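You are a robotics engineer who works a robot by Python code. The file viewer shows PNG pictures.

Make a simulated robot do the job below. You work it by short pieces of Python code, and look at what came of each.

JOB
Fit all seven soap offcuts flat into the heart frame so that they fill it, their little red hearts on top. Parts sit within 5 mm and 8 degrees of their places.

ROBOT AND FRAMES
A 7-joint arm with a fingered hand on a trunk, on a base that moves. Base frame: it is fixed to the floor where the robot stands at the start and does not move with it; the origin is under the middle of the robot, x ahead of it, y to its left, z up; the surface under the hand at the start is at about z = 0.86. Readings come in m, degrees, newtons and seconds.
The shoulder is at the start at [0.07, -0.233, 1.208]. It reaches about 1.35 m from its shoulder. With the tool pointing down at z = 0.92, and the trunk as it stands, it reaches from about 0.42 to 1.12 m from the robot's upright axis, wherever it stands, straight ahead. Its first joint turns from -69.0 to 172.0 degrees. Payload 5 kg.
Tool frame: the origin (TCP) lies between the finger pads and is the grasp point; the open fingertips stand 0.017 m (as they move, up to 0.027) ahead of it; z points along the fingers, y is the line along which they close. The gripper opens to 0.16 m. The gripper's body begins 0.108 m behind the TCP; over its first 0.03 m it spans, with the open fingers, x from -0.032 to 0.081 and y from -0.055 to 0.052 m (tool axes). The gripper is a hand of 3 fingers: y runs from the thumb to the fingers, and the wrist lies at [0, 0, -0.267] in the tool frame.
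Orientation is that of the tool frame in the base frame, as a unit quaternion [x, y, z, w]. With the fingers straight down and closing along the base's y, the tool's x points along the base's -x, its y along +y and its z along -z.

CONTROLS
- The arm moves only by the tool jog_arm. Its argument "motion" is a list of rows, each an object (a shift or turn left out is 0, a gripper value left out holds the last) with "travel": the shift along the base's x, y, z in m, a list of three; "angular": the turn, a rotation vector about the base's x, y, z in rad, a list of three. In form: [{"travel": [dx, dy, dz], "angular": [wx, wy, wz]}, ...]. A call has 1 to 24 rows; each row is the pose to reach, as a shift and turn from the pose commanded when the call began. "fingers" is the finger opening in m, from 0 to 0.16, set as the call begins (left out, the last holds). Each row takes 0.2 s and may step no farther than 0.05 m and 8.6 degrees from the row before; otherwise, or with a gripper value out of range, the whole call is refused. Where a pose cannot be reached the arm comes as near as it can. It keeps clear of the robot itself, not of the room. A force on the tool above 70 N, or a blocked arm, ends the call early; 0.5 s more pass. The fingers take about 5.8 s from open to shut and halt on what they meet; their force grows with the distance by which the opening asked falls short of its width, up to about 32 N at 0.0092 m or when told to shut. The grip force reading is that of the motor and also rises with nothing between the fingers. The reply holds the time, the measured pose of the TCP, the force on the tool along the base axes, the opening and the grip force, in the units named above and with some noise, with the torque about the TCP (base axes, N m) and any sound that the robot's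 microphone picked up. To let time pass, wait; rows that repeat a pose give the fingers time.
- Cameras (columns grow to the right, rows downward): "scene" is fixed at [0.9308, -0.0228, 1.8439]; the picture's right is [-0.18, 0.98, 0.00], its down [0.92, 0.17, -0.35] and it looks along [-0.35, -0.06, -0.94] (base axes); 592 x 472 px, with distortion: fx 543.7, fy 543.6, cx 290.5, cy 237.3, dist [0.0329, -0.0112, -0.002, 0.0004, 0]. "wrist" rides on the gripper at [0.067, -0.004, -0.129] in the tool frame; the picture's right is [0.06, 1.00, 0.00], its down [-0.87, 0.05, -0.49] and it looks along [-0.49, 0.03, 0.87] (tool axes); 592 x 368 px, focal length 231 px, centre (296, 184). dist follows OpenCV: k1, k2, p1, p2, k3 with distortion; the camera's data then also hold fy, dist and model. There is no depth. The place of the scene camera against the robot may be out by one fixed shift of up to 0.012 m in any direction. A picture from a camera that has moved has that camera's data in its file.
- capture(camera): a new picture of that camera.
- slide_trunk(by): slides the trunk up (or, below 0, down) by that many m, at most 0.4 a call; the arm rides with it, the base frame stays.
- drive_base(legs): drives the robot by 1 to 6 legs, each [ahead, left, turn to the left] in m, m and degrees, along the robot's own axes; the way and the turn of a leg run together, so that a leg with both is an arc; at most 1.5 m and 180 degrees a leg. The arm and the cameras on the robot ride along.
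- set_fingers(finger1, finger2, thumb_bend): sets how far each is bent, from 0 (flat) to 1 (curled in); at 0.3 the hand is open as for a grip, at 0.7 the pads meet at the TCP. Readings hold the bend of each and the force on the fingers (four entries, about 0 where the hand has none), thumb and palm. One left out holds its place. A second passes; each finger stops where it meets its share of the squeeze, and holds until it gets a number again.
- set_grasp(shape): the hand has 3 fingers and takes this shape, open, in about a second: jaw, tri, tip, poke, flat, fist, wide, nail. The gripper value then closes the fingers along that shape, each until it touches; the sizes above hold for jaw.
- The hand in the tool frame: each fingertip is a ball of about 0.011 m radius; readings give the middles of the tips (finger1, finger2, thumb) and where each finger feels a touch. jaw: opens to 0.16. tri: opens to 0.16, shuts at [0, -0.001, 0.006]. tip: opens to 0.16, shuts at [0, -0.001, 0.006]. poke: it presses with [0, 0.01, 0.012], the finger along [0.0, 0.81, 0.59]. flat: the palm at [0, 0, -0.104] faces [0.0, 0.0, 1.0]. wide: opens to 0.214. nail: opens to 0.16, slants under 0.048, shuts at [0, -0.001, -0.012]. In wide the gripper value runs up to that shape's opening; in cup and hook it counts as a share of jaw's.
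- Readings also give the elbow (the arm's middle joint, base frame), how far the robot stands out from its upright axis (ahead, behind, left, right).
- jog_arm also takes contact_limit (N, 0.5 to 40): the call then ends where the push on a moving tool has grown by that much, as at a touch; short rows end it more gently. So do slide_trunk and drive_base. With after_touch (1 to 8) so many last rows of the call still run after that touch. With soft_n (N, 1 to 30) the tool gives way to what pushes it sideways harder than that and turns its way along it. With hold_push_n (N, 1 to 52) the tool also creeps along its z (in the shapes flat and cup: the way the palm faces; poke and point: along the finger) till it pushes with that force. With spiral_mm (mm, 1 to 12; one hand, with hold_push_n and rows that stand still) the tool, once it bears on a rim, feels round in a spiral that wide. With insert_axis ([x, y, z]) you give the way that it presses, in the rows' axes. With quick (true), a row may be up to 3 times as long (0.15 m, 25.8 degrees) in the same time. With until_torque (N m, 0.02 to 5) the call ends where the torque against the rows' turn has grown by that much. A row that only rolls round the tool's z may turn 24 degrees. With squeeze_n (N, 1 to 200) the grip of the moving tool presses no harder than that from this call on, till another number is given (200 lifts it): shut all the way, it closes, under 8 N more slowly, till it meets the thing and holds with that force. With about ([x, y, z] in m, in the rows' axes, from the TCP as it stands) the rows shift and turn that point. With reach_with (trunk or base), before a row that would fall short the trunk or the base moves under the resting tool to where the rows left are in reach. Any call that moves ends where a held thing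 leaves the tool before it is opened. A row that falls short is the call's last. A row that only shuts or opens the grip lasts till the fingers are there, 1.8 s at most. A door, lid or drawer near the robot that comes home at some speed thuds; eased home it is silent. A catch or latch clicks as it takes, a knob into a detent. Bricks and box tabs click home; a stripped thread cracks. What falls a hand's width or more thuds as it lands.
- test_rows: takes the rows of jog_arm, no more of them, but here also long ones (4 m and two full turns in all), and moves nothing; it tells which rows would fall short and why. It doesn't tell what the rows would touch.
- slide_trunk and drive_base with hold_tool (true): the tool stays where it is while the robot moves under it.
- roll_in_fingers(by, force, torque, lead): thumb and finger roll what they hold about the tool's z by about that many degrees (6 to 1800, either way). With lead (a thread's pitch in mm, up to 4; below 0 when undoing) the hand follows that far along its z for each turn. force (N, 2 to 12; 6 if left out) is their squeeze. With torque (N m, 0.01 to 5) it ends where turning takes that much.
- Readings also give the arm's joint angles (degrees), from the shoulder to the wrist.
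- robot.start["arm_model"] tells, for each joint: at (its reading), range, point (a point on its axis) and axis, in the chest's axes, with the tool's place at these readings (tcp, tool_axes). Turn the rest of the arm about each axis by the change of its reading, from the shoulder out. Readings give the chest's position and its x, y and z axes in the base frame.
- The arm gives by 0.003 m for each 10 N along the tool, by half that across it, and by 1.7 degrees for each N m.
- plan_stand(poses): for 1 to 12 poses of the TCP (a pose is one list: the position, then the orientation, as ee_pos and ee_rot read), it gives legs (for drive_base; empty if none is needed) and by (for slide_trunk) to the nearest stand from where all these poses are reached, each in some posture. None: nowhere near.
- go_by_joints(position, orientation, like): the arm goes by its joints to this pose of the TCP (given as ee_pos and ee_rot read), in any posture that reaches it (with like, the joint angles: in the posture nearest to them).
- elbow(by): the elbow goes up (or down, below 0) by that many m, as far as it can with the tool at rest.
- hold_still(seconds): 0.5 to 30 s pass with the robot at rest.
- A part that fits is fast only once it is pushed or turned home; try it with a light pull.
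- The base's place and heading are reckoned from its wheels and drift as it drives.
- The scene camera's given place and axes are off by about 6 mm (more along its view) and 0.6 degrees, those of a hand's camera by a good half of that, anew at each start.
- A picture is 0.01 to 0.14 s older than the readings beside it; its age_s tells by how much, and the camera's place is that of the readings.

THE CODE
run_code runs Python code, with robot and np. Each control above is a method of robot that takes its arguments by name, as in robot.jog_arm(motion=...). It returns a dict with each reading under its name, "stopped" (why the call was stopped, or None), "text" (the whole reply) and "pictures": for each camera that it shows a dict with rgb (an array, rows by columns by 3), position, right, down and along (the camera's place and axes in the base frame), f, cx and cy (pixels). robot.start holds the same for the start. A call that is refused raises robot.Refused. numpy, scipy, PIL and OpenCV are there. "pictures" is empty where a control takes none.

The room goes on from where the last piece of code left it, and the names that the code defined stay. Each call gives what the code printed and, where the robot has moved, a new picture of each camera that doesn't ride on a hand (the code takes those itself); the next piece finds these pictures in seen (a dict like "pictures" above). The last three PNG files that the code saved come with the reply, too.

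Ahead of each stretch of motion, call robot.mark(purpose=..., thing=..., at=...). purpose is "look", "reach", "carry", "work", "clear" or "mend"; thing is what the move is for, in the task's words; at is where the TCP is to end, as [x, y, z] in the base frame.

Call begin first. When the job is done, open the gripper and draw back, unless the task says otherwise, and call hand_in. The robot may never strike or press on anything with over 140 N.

Request:
begin()

```text
The code runs in /workdir/runs/start0.
t: 0.0
ee_pos: [0.6811, 0.0325, 1.1602]
ee_rot: [0.0, 1.0, 0.001, -0.001]
wrist_force: [0.2, 0.6, -0.5]
wrist_torque: [-0.04, -0.04, -0.02]
width: 0.1599
gripper_force: 0.2
shape: jaw
bend: [0.3, 0.3, 0.3]
finger forces: [0.1, 0.0, 0.0, 0.0, 0.0, 0.0]
fingertips: [[0.015, 0.09, 0.007], [-0.0151, 0.0903, 0.0064], [0.0, -0.0916, 0.0054]]
joint angles: [126.3, 17.8, -100.7, 102.2, -83.7, 33.6, 83.0]
elbow: [0.5143, -0.3694, 1.5256]
trunk travel left (down, up): [-0.598, 0.342]
robot x, y, heading: [-0.0029, 0.0007, 0.1]
stands out: [0.738, 0.28, 0.28, 0.449]
chest position: [0.0047, -0.003, 1.2091]
chest axes: [[1.0, 0.0, -0.0045], [0.0, 1.0, 0.0023], [0.0045, -0.0023, 1.0]]
at 0 s; pictures: scene
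```

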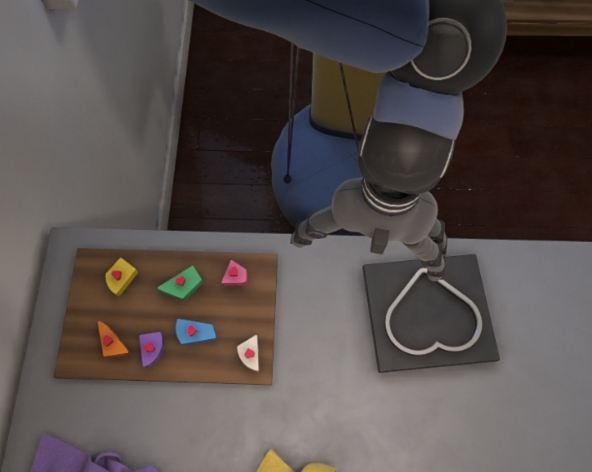

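```python
from PIL import Image
import cv2
print(robot.start.keys())
print(robot.start['arm_model'])
s=robot.capture(camera='scene'); w=robot.capture(camera='wrist')
S=s['pictures']['scene']; W=w['pictures']['wrist']
for P in (S,W): print({k:v for k,v in P.items() if k!='rgb'})
Image.fromarray(S['rgb']).crop((40,230,300,400)).resize((1300,850),Image.BICUBIC).save('a.png')
Image.fromarray(S['rgb']).crop((345,235,515,385)).resize((1020,900),Image.BICUBIC).save('b.png')
Image.fromarray(W['rgb']).resize((1184,736),Image.BICUBIC).save('c.png')
```

```text
dict_keys(['stopped', 'text', 't', 'ee_pos', 'ee_rot', 'wrist_force', 'wrist_torque', 'width', 'gripper_force', 'shape', 'bend', 'finger forces', 'fingertips', 'joint angles', 'elbow', 'trunk travel left (down, up)', 'robot x, y, heading', 'stands out', 'chest position', 'chest axes', 'pictures', 'arm_model'])
{'at': [126.27, 17.77, -100.74, 102.15, -83.7, 33.6, 82.97], 'range': [[-66.0, 170.0], [-23.0, 147.0], [-147.0, 147.0], [2.0, 144.0], [-84.0, 84.0], [-115.0, 115.0], [-172.0, 172.0]], 'point': [[0.0646, -0.1425, 0.0012], [0.0646, -0.2304, 0.0014], [0.1935, -0.2816, 0.097], [0.5076, -0.3659, 0.3211], [0.6162, 0.0455, 0.3025], [0.6686, 0.0388, 0.2245], [0.669, 0.0386, 0.1695]], 'axis': [[0.0, -1.0, 0.0023], [0.5952, -0.0018, -0.8036], [0.7652, -0.3039, 0.5675], [-0.5391, 0.1794, 0.8229], [0.8222, -0.1001, 0.5604], [0.1227, 0.9924, -0.0026], [0.008, -0.0036, -1.0]], 'slides': [False, False, False, False, False, False, False], 'tcp': [0.6707, 0.0378, -0.0422], 'tool_axes': [[-1.0, 0.0002, -0.008], [0.0002, 1.0, -0.0036], [0.008, -0.0036, -1.0]]}
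{'position': array([ 0.9308, -0.0228,  1.8439]), 'right': array([-0.1801,  0.9837,  0.    ]), 'down': array([ 0.9209,  0.1686, -0.3516]), 'along': array([-0.3458, -0.0633, -0.9362]), 'f': 543.7, 'cx': 290.5, 'cy': 237.3, 'fy': 543.6, 'dist': array([ 0.0329, -0.0112, -0.002 ,  0.0004,  0.    ]), 'model': 'radial', 'age_s': 0.063}
{'position': array([0.6145, 0.0279, 1.2879]), 'right': array([-6.38e-02,  9.98e-01,  4.00e-04]), 'down': array([0.8695, 0.0554, 0.4908]), 'along': array([ 0.4898,  0.0316, -0.8713]), 'f': 231.1, 'cx': 296.0, 'cy': 184.0, 'age_s': 0.041}
at 0 s; pictures: a.png, b.png, c.png
```

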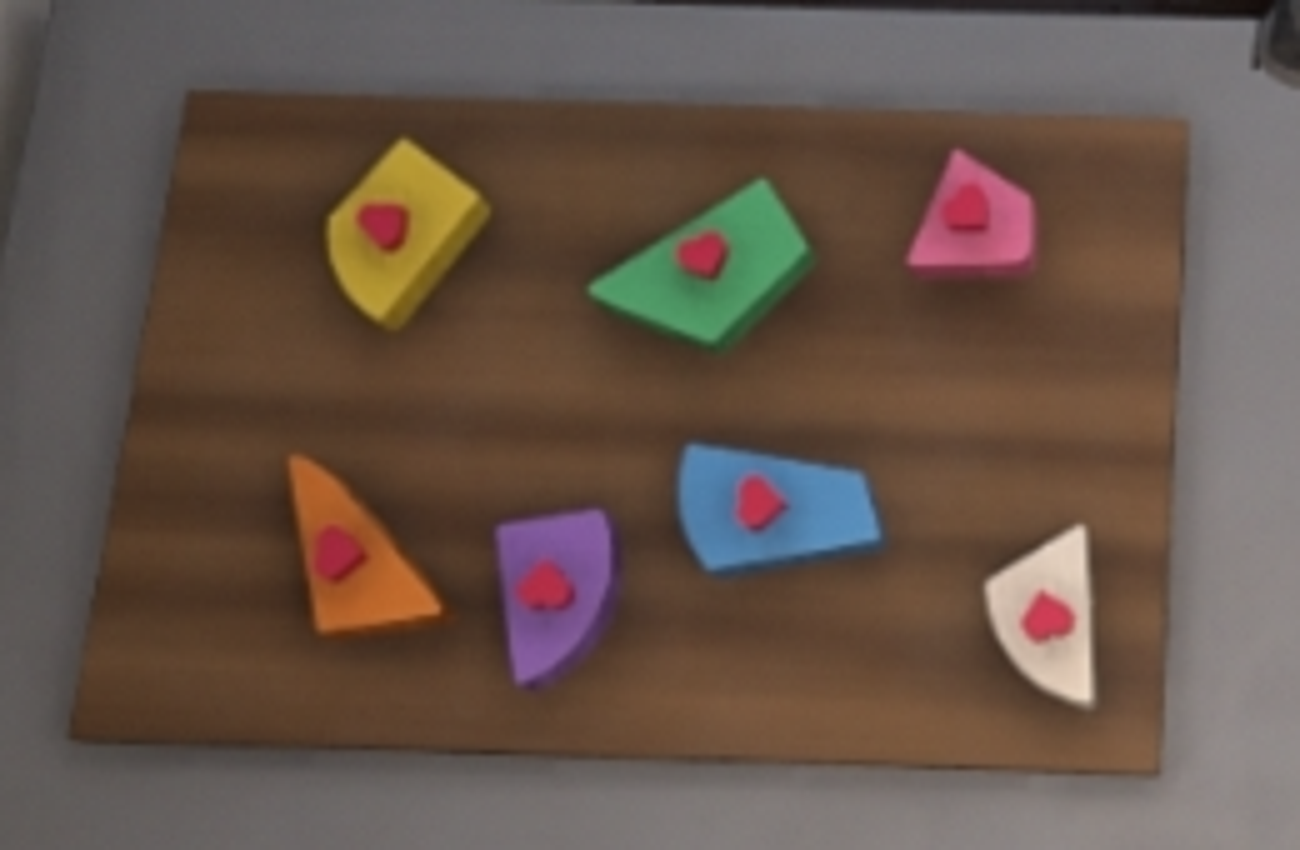

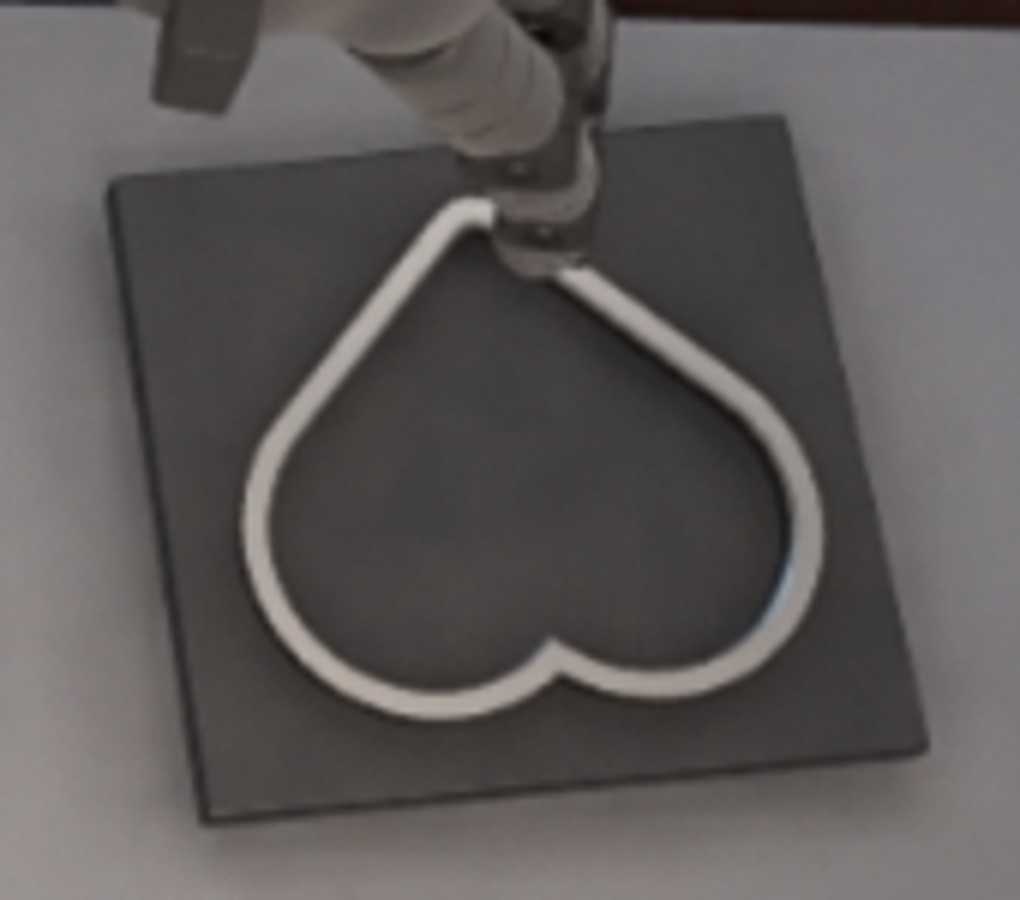

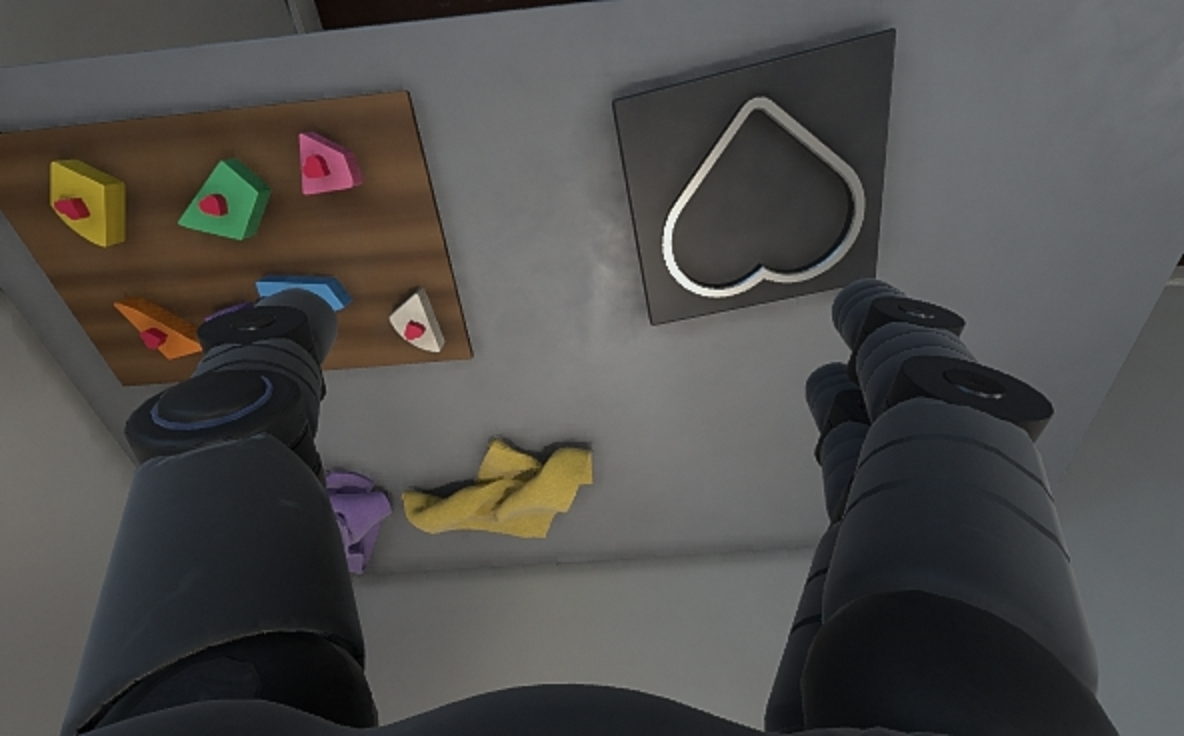

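```python
def grab(cam,n=8):
    acc=[];P=None
    for i in range(n):
        r=robot.capture(camera=cam);P=dict(r['pictures'][cam]);acc.append(P['rgb'].astype(np.float32))
    P['rgb']=np.mean(acc,0); P['ee_pos']=np.array(r['ee_pos']) if 'ee_pos' in r else None; P['ee_rot']=r.get('ee_rot')
    return P
S0=grab('scene',16);W0=grab('wrist',16)
print(s.keys(), W0['position'],W0['along'])
def Rc(P): return np.array([P['right'],P['down'],P['along']],float)
def proj(P,X):
    X=np.asarray(X,float);c=(X-P['position'])@Rc(P).T
    x=c[...,0]/c[...,2];y=c[...,1]/c[...,2]
    if 'dist' in P:
        k1,k2,p1,p2,k3=P['dist'];r2=x*x+y*y;g=1+k1*r2+k2*r2*r2+k3*r2**3
        x,y=x*g+2*p1*x*y+p2*(r2+2*x*x),y*g+p1*(r2+2*y*y)+2*p2*x*y
    return np.stack([P['f']*x+P['cx'],P.get('fy',P['f'])*y+P['cy']],-1)
def ray(P,uv):
    uv=np.asarray(uv,float);sh=uv.shape
    K=np.array([[P['f'],0,P['cx']],[0,P.get('fy',P['f']),P['cy']],[0,0,1]])
    n=cv2.undistortPoints(uv.reshape(-1,1,2),K,np.array(P.get('dist',np.zeros(5)),float)).reshape(-1,2)
    d=np.c_[n,np.ones(len(n))]@Rc(P)
    return d.reshape(sh[:-1]+(3,))
def onz(P,uv,z):
    d=ray(P,uv);t=(z-P['position'][2])/d[...,2]
    return P['position']+d*t[...,None]
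def tri(obs):
    A=np.zeros((3,3));b=np.zeros(3)
    for P,uv in obs:
        d=ray(P,uv);d=d/np.linalg.norm(d);M=np.eye(3)-np.outer(d,d);A+=M;b+=M@P['position']
    X=np.linalg.solve(A,b)
    return X,[np.round(proj(P,X)-uv,1) for P,uv in obs]
def rect(P,z,x0,x1,y0,y1,res=0.0004):
    xs=np.arange(x0,x1,res);ys=np.arange(y0,y1,res)
    X,Y=np.meshgrid(xs,ys,indexing='ij')
    uv=proj(P,np.stack([X,Y,np.full_like(X,z)],-1)).astype(np.float32)
    return cv2.remap(P['rgb'].astype(np.float32),uv[...,0],uv[...,1],cv2.INTER_CUBIC)
def save(a,n): Image.fromarray(np.clip(a,0,255).astype(np.uint8)).save(n)
def zoom(P,u0,v0,u1,v1,k):
    return cv2.resize(P['rgb'][v0:v1,u0:u1].astype(np.float32),None,fx=k,fy=k,interpolation=cv2.INTER_CUBIC)
A=lambda u,v:np.array([40+(u+.5)/5-.5,230+(v+.5)/5-.5])
B=lambda u,v:np.array([345+(u+.5)/6-.5,235+(v+.5)/6-.5])
C=lambda u,v:np.array([(u+.5)/2-.5,(v+.5)/2-.5])
pairs={'board tr':(A(1189,121),C(408,91)),'board br':(A(1159,773),C(471,358)),'board bl':(A(70,738),C(123,385)),
'plate tl':(B(112,184),C(615,101)),'plate tr':(B(785,116),C(895,29)),'plate bl':(B(206,820),C(652,324)),'notch':(B(553,638),C(762,266)),
'green tip':(A(588,291),C(179,223)),'green top':(A(765,178),C(225,160)),'green knob':(A(702,253),C(210,206)),'pink knob':(A(966,206),C(314,167)),'white knob':(A(1047,617),C(413,332)),'yel knob':(A(382,223),C(66,208)),'pink top':(A(957,149),C(300,134))}
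for k,(a,b) in pairs.items(): print(k,*tri([(S0,a),(W0,b)]))
save(rect(S0,0.885,0.5,0.85,-0.5,0.4,0.0006),'a.png');save(rect(W0,0.885,0.5,0.85,-0.5,0.4,0.0006),'b.png')
```

```text
dict_keys(['stopped', 'text', 'taken', 'pictures']) [0.6145 0.0279 1.2879] [ 0.4898  0.0316 -0.8713]
board tr [ 0.61343542 -0.1069472   0.88966866] [array([-0.7, -0.8]), array([1.3, 1.1])]
board br [ 0.84393764 -0.07638297  0.87423029] [array([-2.3, -1.3]), array([2.2, 0.7])]
board bl [ 0.8995623  -0.44613526  0.8732617 ] [array([-0.5, -0.8]), array([1. , 0.4])]
plate tl [0.60943448 0.04899633 0.89452956] [array([-2.5, -0.7]), array([3.1, 0.7])]
plate tr [0.54364925 0.25714287 0.86142771] [array([-3.1,  2.3]), array([ 5.3, -3.7])]
plate bl [0.79132394 0.10190904 0.8797403 ] [array([-3. , -0.3]), array([2.7, 0.2])]
notch [0.72465673 0.19216024 0.88792614] [array([-4. ,  0.7]), array([ 4.1, -0.6])]
green tip [ 0.7189385  -0.30517105  0.89786659] [array([-0.3, -0.5]), array([0.7, 0.4])]
green top [ 0.66727568 -0.25219963  0.89885503] [array([0., 0.]), array([-0.,  0.])]
green knob [ 0.70084929 -0.26545003  0.91025681] [array([-0.3, -0.5]), array([0.8, 0.5])]
pink knob [ 0.6670514  -0.17693663  0.91138197] [array([-0.4, -0.6]), array([0.9, 0.6])]
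white knob [ 0.80307497 -0.12072419  0.90515166] [array([-1.4, -1. ]), array([1.7, 0.6])]
yel knob [ 0.71007231 -0.38085811  0.90820296] [array([-0.2, -0.5]), array([0.8, 0.5])]
pink top [ 0.64538879 -0.18529083  0.90623355] [array([-0.3, -0.4]), array([0.6, 0.5])]
at 0 s; pictures: a.png, b.png
```

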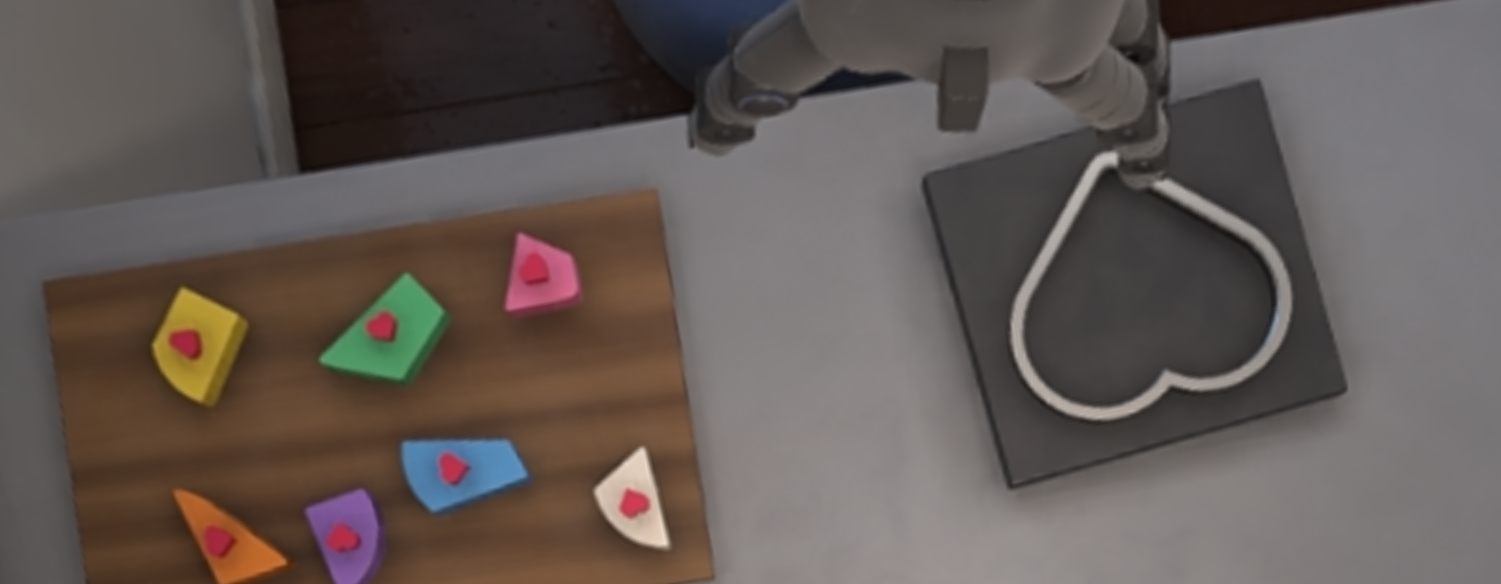

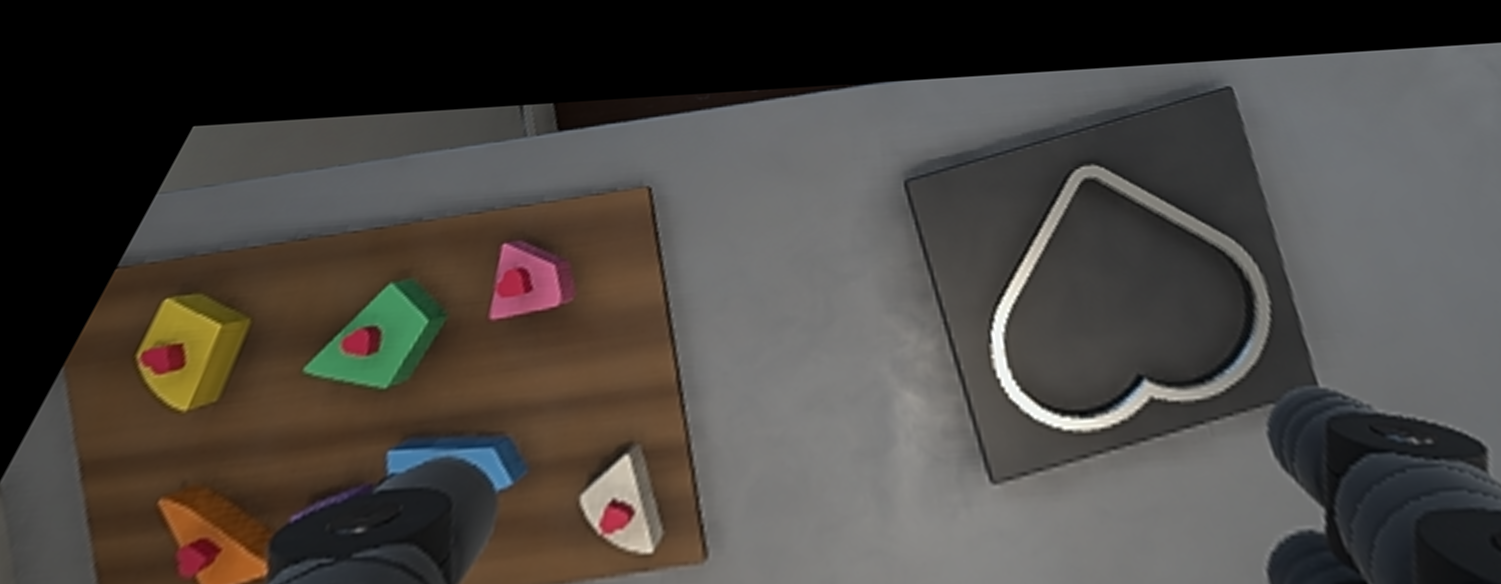

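```python
def gridimg(P,z,x0,x1,y0,y1,res,step=0.02):
    im=np.clip(rect(P,z,x0,x1,y0,y1,res),0,255).astype(np.uint8).copy()
    return im
save(rect(S0,0.89,0.62,0.88,-0.43,-0.08,0.00025),'a.png')
save(rect(S0,0.88,0.56,0.78,0.07,0.31,0.00025)*1.3,'b.png')
save(rect(W0,0.89,0.62,0.88,-0.43,-0.08,0.00025)*1.2,'c.png')
```

```text
at 0 s; pictures: a.png, b.png, c.png
```

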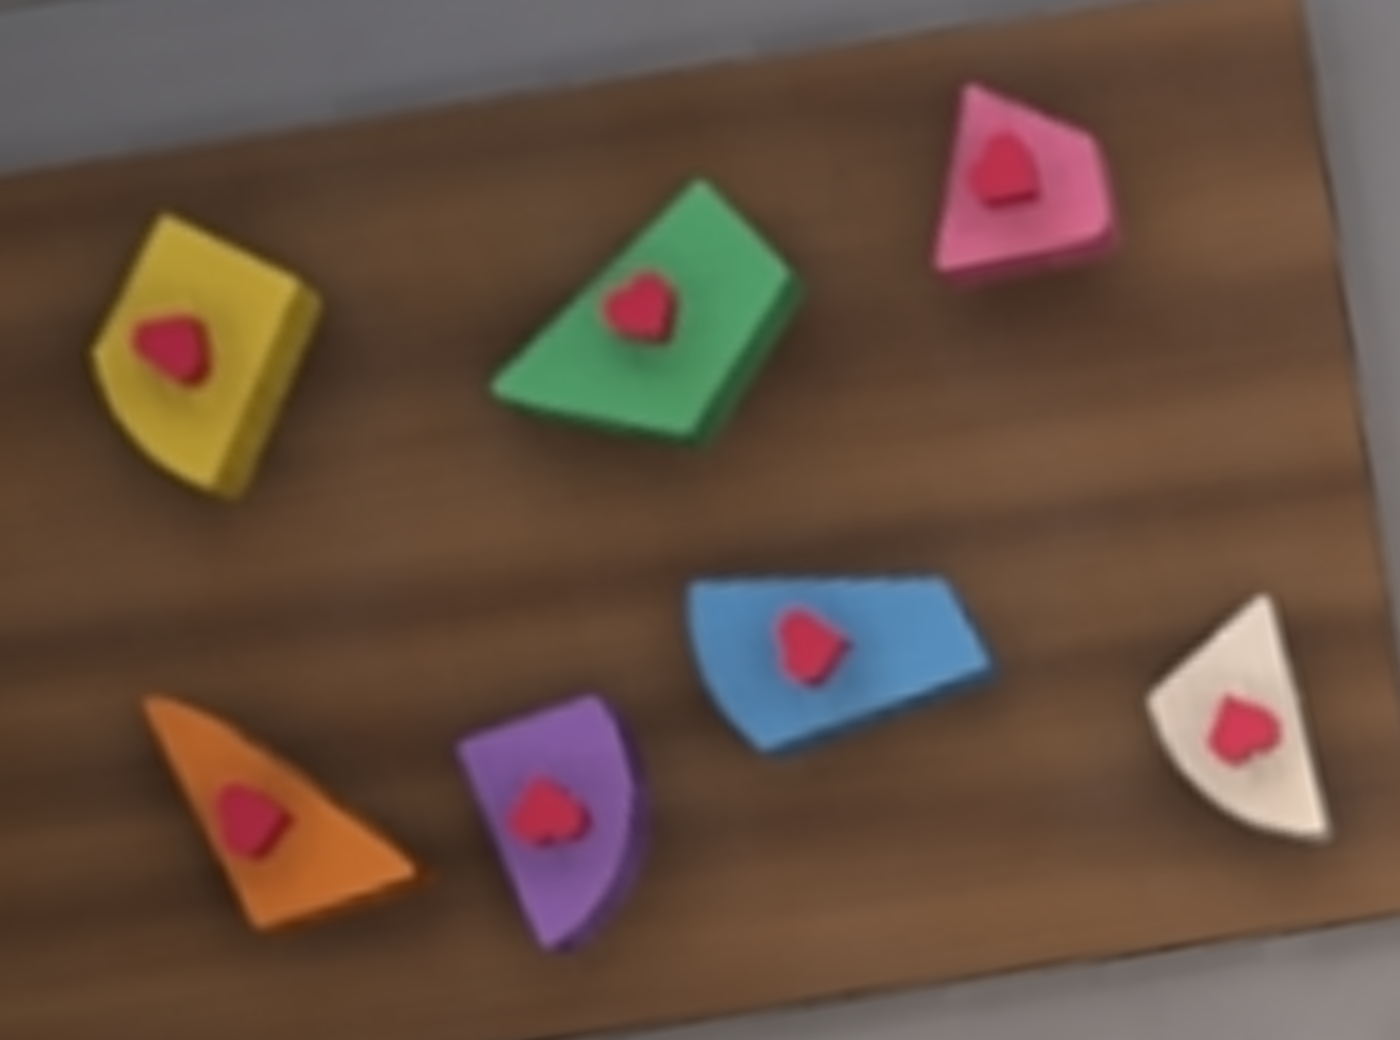

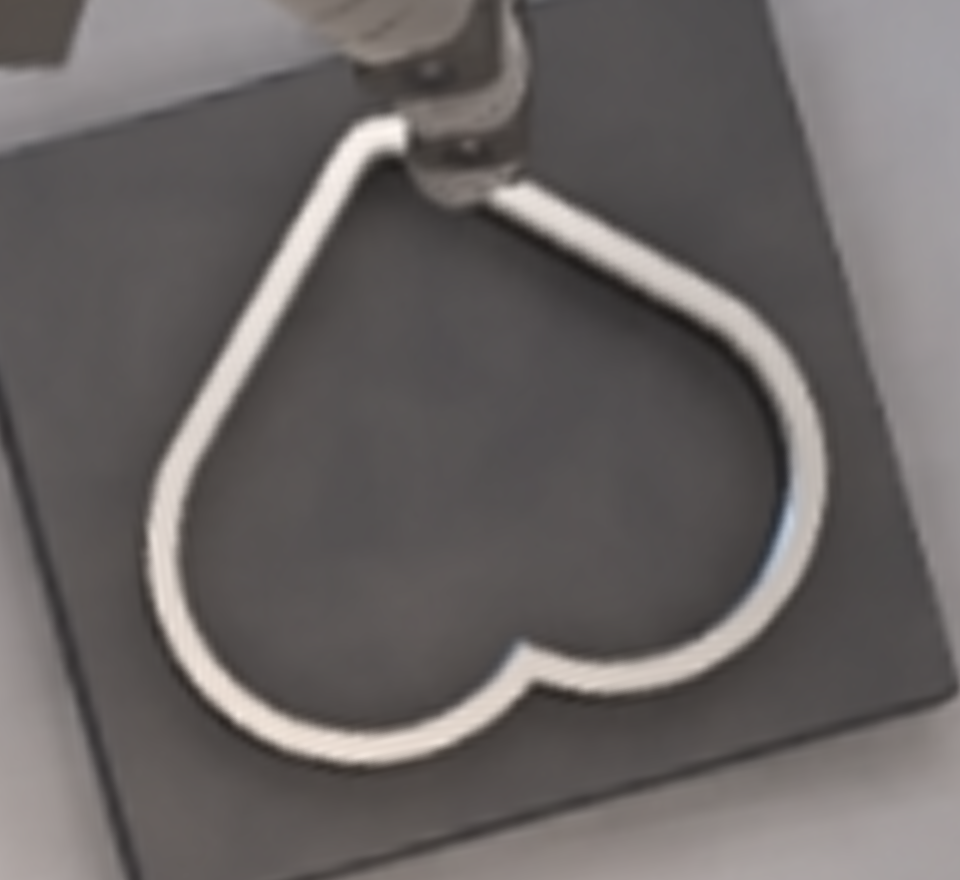

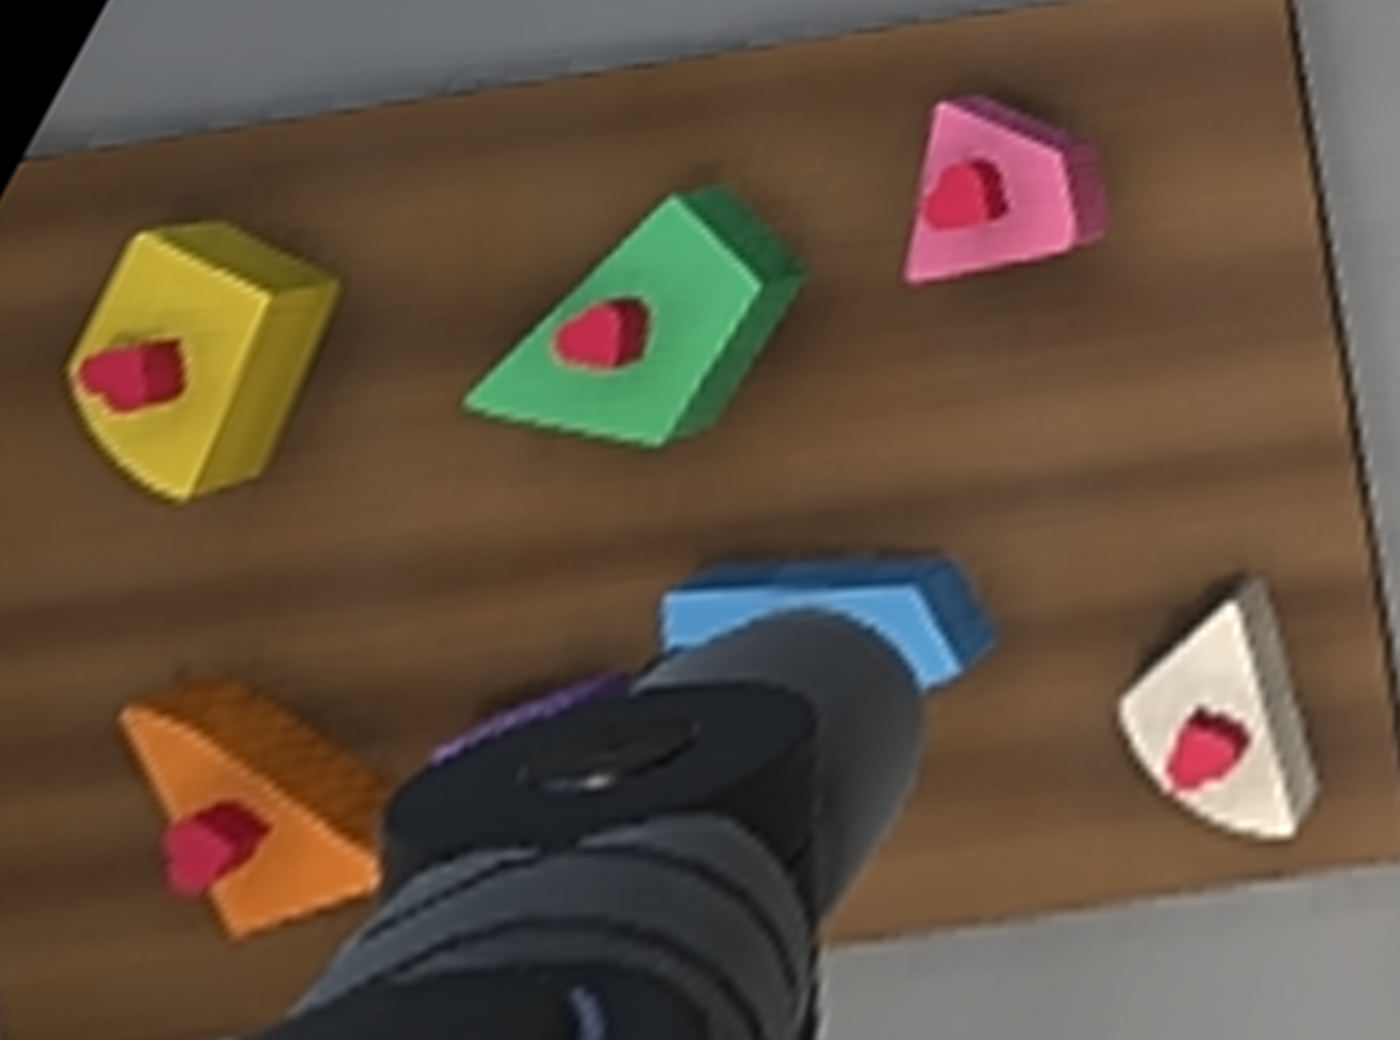

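```python
from scipy.optimize import least_squares, minimize
from scipy import ndimage
import time
def arc(a,m,b,n=6):
    a,m,b=map(lambda p:np.array(p,float),(a,m,b))
    c=np.linalg.solve(2*np.array([m-a,b-a]),[m@m-a@a,b@b-a@a]);r=np.linalg.norm(a-c)
    t=np.unwrap([np.arctan2(*(p-c)[::-1]) for p in (a,m,b)])
    print('r',r/4)
    return [tuple(c+r*np.array([np.cos(x),np.sin(x)])) for x in np.linspace(t[0],t[2],n)]
raw={'yellow':[(163,212),(298,280)]+arc((212,487),(138,438),(91,352)),
'green':[(700,177),(791,272),(692,432),(488,388)],
'pink':[(968,83),(1095,137),(1107,228),(935,270)],
'blue':[(944,577),(991,663)]+arc((762,751),(705,675),(690,580)),
'white':[(1267,592)]+arc((1329,838),(1215,800),(1146,700)),
'orange':[(143,695),(178,701),(215,718),(418,872),(258,929)],
'purple':[(458,746),(598,695)]+arc((618,735),(627,835),(546,948))}
poly={}
for k,v in raw.items():
    v=np.array(v);p=np.c_[620+v[:,1]*.25,-430+v[:,0]*.25]
    if cv2.contourArea(p.astype(np.float32),True)<0:p=p[::-1]
    poly[k]=p
def cen(p):
    m=cv2.moments((p-p[0]).astype(np.float32));return np.array([m['m10'],m['m01']])/m['m00']+p[0]
print({k:round(cv2.contourArea(p.astype(np.float32))) for k,p in poly.items()},sum(cv2.contourArea(p.astype(np.float32)) for p in poly.values()))
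hv=np.array([(380,145)]+arc((203,460),(250,692),(523,640),20)+arc((523,640),(765,570),(700,320),20)[1:])
H=np.c_[560+hv[:,1]*.25,70+hv[:,0]*.25]
print('heart',cv2.contourArea(H.astype(np.float32)))
Hc=cen(H)
res=.5;N=520
m=np.zeros((N,N),np.uint8);cv2.fillPoly(m,[np.round(((H-Hc)/res+N/2)[:,::-1]*16).astype(np.int32)],1,shift=4)
sdf=(ndimage.distance_transform_edt(m==0)-ndimage.distance_transform_edt(m==1))*res
def rot2(a): return np.array([[np.cos(a),-np.sin(a)],[np.sin(a),np.cos(a)]])
names=list(poly)
loc={k:poly[k]-cen(poly[k]) for k in names}
# beam search on raster, 1 mm
n=180
def ras(p,size):
    k=np.zeros((size*4,size*4),np.uint8);cv2.fillPoly(k,[np.round((((p+size//2)+.5)*4-.5)[:,::-1]*16).astype(np.int32)],255,shift=4)
    return cv2.resize(k,(size,size),interpolation=cv2.INTER_AREA).astype(np.float32)/255
occ0=1-ras(H-Hc,n)
angs=np.radians(np.arange(0,360,3))
ker={}
for k in names:
    L=[]
    for a in angs:
        r=ras(loc[k]@rot2(a).T,111);b=(r>.5)
        din=ndimage.distance_transform_edt(b);do=ndimage.distance_transform_edt(~b)
        L.append((np.where(b,-np.clip(din-0.5,0,3)*1.0,0)+np.where((~b)&(do<=5),.25,0)).astype(np.float32))
    ker[k]=L
t0=time.time()
beam=[(0,{},occ0)]
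for depth in range(7):
    nb=[]
    for sc,pl,occ in beam:
        for k in names:
            if k in pl: continue
            c=[]
            for i,K in enumerate(ker[k]):
                r=cv2.filter2D(occ,-1,K,borderType=cv2.BORDER_REPLICATE);j=np.unravel_index(r.argmax(),r.shape);c.append((r[j],i,j))
            v=np.array([x[0] for x in c]);mx=ndimage.maximum_filter1d(v,5,mode='wrap')
            for x in sorted([x for x in c if x[0]>=mx[x[1]]],reverse=True)[:5]:
                q=dict(pl);q[k]=(x[2][0]-n//2,x[2][1]-n//2,angs[x[1]]);nb.append((sc+x[0],q,occ,k))
    nb.sort(key=lambda x:-x[0]);beam=[]
    for sc,q,occ,k in nb:
        if any(set(q)==set(b[1]) and all(np.hypot(q[z][0]-b[1][z][0],q[z][1]-b[1][z][1])<5 and abs(np.angle(np.exp(1j*(q[z][2]-b[1][z][2]))))<.2 for z in q) for b in beam): continue
        beam.append((sc,q,np.maximum(occ,ras(loc[k]@rot2(q[k][2]).T+q[k][:2],n))))
        if len(beam)>=14:break
    print(depth,[round(float(b[0])) for b in beam],round(time.time()-t0))
col={'yellow':(220,200,40),'green':(70,180,100),'pink':(240,120,170),'blue':(80,150,220),'white':(240,230,210),'orange':(230,120,40),'purple':(140,80,190)}
def draw(q):
    im=np.zeros((540,540,3),np.uint8);f=lambda p:np.round((p*3+270)[:,::-1]).astype(np.int32)
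    for k in q: cv2.fillPoly(im,[f(loc[k]@rot2(q[k][2]).T+q[k][:2])],col[k])
    cv2.polylines(im,[f(H-Hc)],True,(255,255,255));return im
save(np.vstack([np.hstack([draw(b[1]) for b in beam[i:i+3]]) for i in (0,3)]),'a.png')
```

```text
r 48.537740596114965
r 49.568450147245954
r 47.65100060016573
r 43.032765732283885
{'yellow': 2054, 'green': 2386, 'pink': 1303, 'blue': 2282, 'white': 1497, 'orange': 1587, 'purple': 1631} 12739.021911057876
r 45.89701907929685
r 45.72813850126478
heart 14715.399142432958
0 [130, 121, 116, 112, 108, 103, 102, 102, 100, 97, 97, 96, 95, 95] 2
1 [246, 238, 237, 233, 231, 227, 227, 226, 226, 225, 225, 224, 224, 224] 23
2 [361, 359, 358, 355, 354, 353, 350, 346, 345, 344, 343, 342, 342, 341] 40
3 [483, 475, 472, 468, 467, 467, 465, 465, 464, 463, 462, 462, 461, 460] 55
4 [589, 587, 583, 582, 579, 578, 577, 576, 576, 575, 575, 575, 575, 573] 67
5 [712, 697, 693, 693, 693, 691, 689, 688, 684, 684, 683, 683, 683, 681] 75
6 [833, 794, 793, 789, 787, 787, 785, 780, 777, 776, 776, 775, 774, 774] 78
at 0 s; pictures: a.png
```

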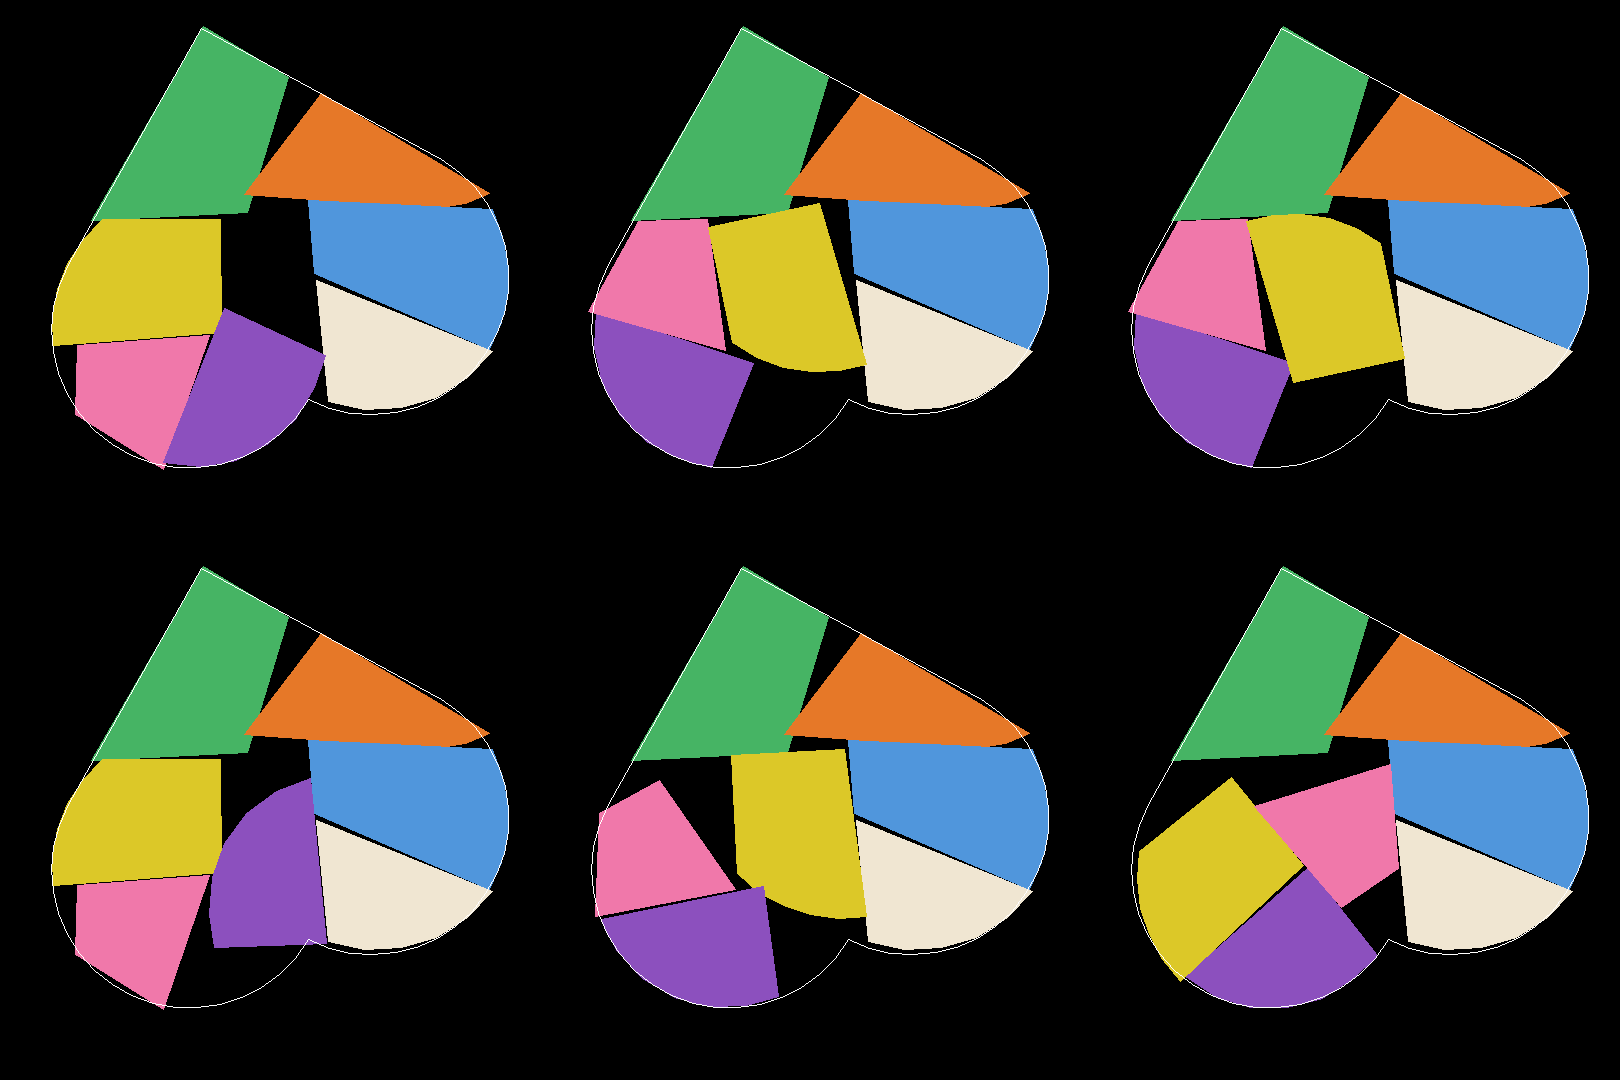

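```python
def offs(p,d):
    e=np.roll(p,-1,0)-p;e/=np.linalg.norm(e,axis=1)[:,None];nn=np.c_[e[:,1],-e[:,0]];n0=np.roll(nn,1,0)
    return p+d*(nn+n0)/(1+(nn*n0).sum(1))[:,None]
big={k:offs(loc[k],1.4) for k in names}
for k in names:
    L=[]
    for a in angs:
        r=ras(big[k]@rot2(a).T,121);b=(r>.5)
        din=ndimage.distance_transform_edt(b);do=ndimage.distance_transform_edt(~b)
        L.append((np.where(b,-np.clip(din-0.5,0,3)*.7,0)+np.where((~b)&(do<=3),.5,0)).astype(np.float32))
    ker[k]=L
t0=time.time()
beam=[(0,{},occ0)]
per={k:cv2.arcLength(big[k].astype(np.float32),True) for k in names}
for depth in range(7):
    nb=[]
    for sc,pl,occ in beam:
        for k in names:
            if k in pl: continue
            c=[]
            for i,K in enumerate(ker[k]):
                r=cv2.filter2D(occ,-1,K,borderType=cv2.BORDER_REPLICATE);j=np.unravel_index(r.argmax(),r.shape);c.append((r[j]-.7*per[k],i,j))
            v=np.array([x[0] for x in c]);mx=ndimage.maximum_filter1d(v,5,mode='wrap')
            for x in sorted([x for x in c if x[0]>=mx[x[1]]],reverse=True)[:6]:
                q=dict(pl);q[k]=(x[2][0]-n//2,x[2][1]-n//2,angs[x[1]]);nb.append((sc+x[0],q,occ,k))
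    nb.sort(key=lambda x:-x[0]);beam=[]
    for sc,q,occ,k in nb:
        if any(set(q)==set(b[1]) and all(np.hypot(q[z][0]-b[1][z][0],q[z][1]-b[1][z][1])<5 and abs(np.angle(np.exp(1j*(q[z][2]-b[1][z][2]))))<.2 for z in q) for b in beam): continue
        beam.append((sc,q,np.maximum(occ,ras(big[k]@rot2(q[k][2]).T+q[k][:2],n))))
        if len(beam)>=18:break
    print(depth,[round(float(b[0])) for b in beam],round(time.time()-t0))
save(np.vstack([np.hstack([draw(b[1]) for b in beam[i:i+3]]) for i in (0,3)]),'a.png')
```

```text
0 [-6, -9, -11, -12, -12, -12, -12, -13, -13, -16, -22, -24, -26, -26, -27, -27, -28, -28] 2
1 [-1, -7, -7, -8, -11, -12, -13, -14, -15, -16, -16, -17, -17, -17, -17, -17, -18, -18] 28
2 [24, 13, 13, -1, -3, -4, -6, -8, -9, -10, -12, -13, -14, -16, -16, -16, -16, -17] 51
3 [47, 47, 15, 13, 12, 12, 12, 11, 11, 11, 8, 6, 5, 2, 1, 1, 0, 0] 71
4 [58, 53, 52, 48, 46, 37, 36, 36, 35, 35, 35, 34, 34, 32, 21, 19, 19, 18] 86
5 [91, 85, 79, 70, 62, 55, 55, 53, 50, 45, 44, 44, 43, 34, 33, 33, 31, 29] 96
6 [144, 45, 29, 19, -53, -173, -238, -256, -268, -311, -324, -331, -349, -378, -388, -389, -391, -400] 101
at 0 s; pictures: a.png
```

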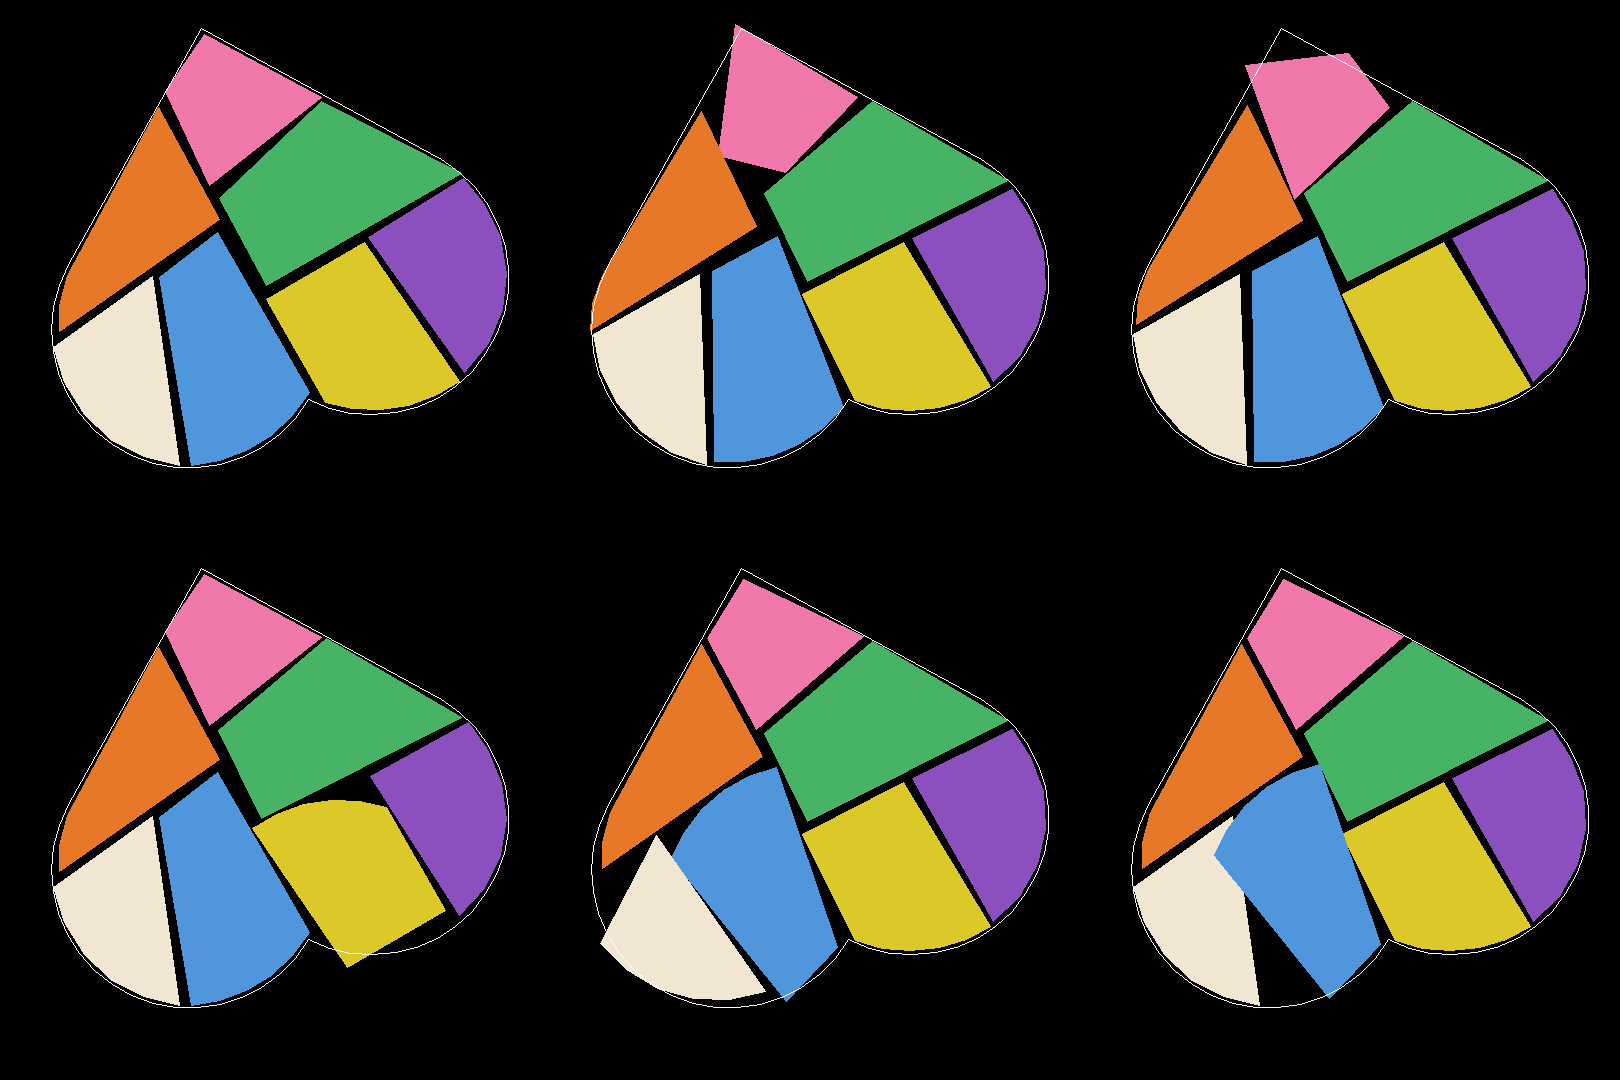

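```python
from scipy.spatial.transform import Rotation as Ro
sol=beam[0][1]
p0=np.array(robot.start['ee_pos'])
for k in names:
    a=np.degrees(np.angle(np.exp(1j*sol[k][2])));c=cen(poly[k])/1000;t=(Hc+sol[k][:2])/1000
    print(k,round(a),c.round(3),t.round(3))
    rows=[{'travel':list(np.r_[c,0.96]-p0),'angular':[0,0,np.radians(106-a)]},{'travel':list(np.r_[c,0.905]-p0),'angular':[0,0,np.radians(106-a)]},{'travel':list(np.r_[t,0.96]-p0),'angular':[0,0,np.radians(106)]},{'travel':list(np.r_[t,0.905]-p0),'angular':[0,0,np.radians(106)]}]
    print('   ',robot.test_rows(motion=rows)['text'])
```

```text
yellow 57 [ 0.706 -0.383] [0.699 0.218]
    every row is in reach
fingertips at the last pose, as now bent (base frame): [[0.615, 0.18, 0.898], [0.607, 0.209, 0.898], [0.786, 0.245, 0.9]]
green 165 [ 0.7   -0.265] [0.65  0.206]
    every row is in reach
fingertips at the last pose, as now bent (base frame): [[0.566, 0.168, 0.898], [0.558, 0.197, 0.898], [0.737, 0.233, 0.9]]
pink 138 [ 0.666 -0.176] [0.622 0.175]
    every row is in reach
fingertips at the last pose, as now bent (base frame): [[0.538, 0.137, 0.898], [0.53, 0.166, 0.898], [0.709, 0.202, 0.9]]
blue 99 [ 0.782 -0.224] [0.706 0.173]
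    every row is in reach
fingertips at the last pose, as now bent (base frame): [[0.622, 0.135, 0.898], [0.614, 0.164, 0.898], [0.793, 0.2, 0.9]]
white -6 [ 0.802 -0.119] [0.712 0.139]
    every row is in reach
fingertips at the last pose, as now bent (base frame): [[0.628, 0.101, 0.898], [0.62, 0.13, 0.898], [0.799, 0.166, 0.9]]
orange 99 [ 0.826 -0.362] [0.661 0.144]
    every row is in reach
fingertips at the last pose, as now bent (base frame): [[0.577, 0.106, 0.898], [0.569, 0.135, 0.898], [0.748, 0.171, 0.9]]
purple 12 [ 0.822 -0.291] [0.676 0.248]
    every row is in reach
fingertips at the last pose, as now bent (base frame): [[0.592, 0.21, 0.898], [0.584, 0.239, 0.898], [0.763, 0.275, 0.9]]
at 0 s; pictures: scene
```

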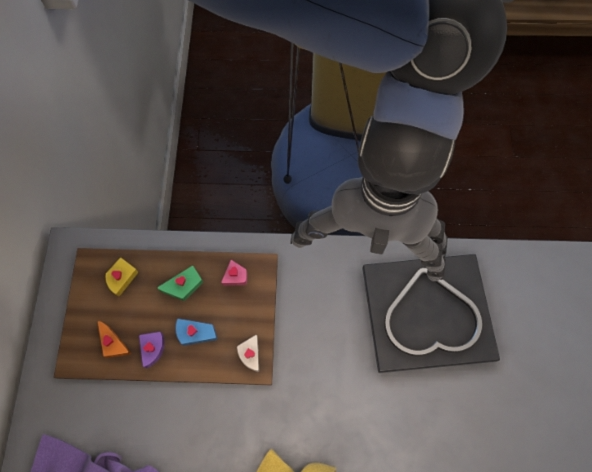

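```python
for uv,z in [((194,10),0),((168,228),0),((187,10),0.08),((159,226),0.08),((52,228),.86),((2,470),.86),((60,8),1.0),((60,8),1.2),((60,8),.9)]:
    print(uv,onz(S0,uv,z).round(3))
save(zoom(S0,0,0,592,472,2)*1.5,'a.png')
```

```text
(194, 10) [-0.692 -0.738  0.   ]
(168, 228) [ 0.295 -0.593  0.   ]
(187, 10) [-0.617 -0.735  0.08 ]
(159, 226) [ 0.321 -0.601  0.08 ]
(52, 228) [ 0.632 -0.547  0.86 ]
(2, 470) [ 1.057 -0.484  0.86 ]
(60, 8) [ 0.232 -0.606  1.   ]
(60, 8) [ 0.398 -0.468  1.2  ]
(60, 8) [ 0.15  -0.675  0.9  ]
at 0 s; pictures: a.png
```

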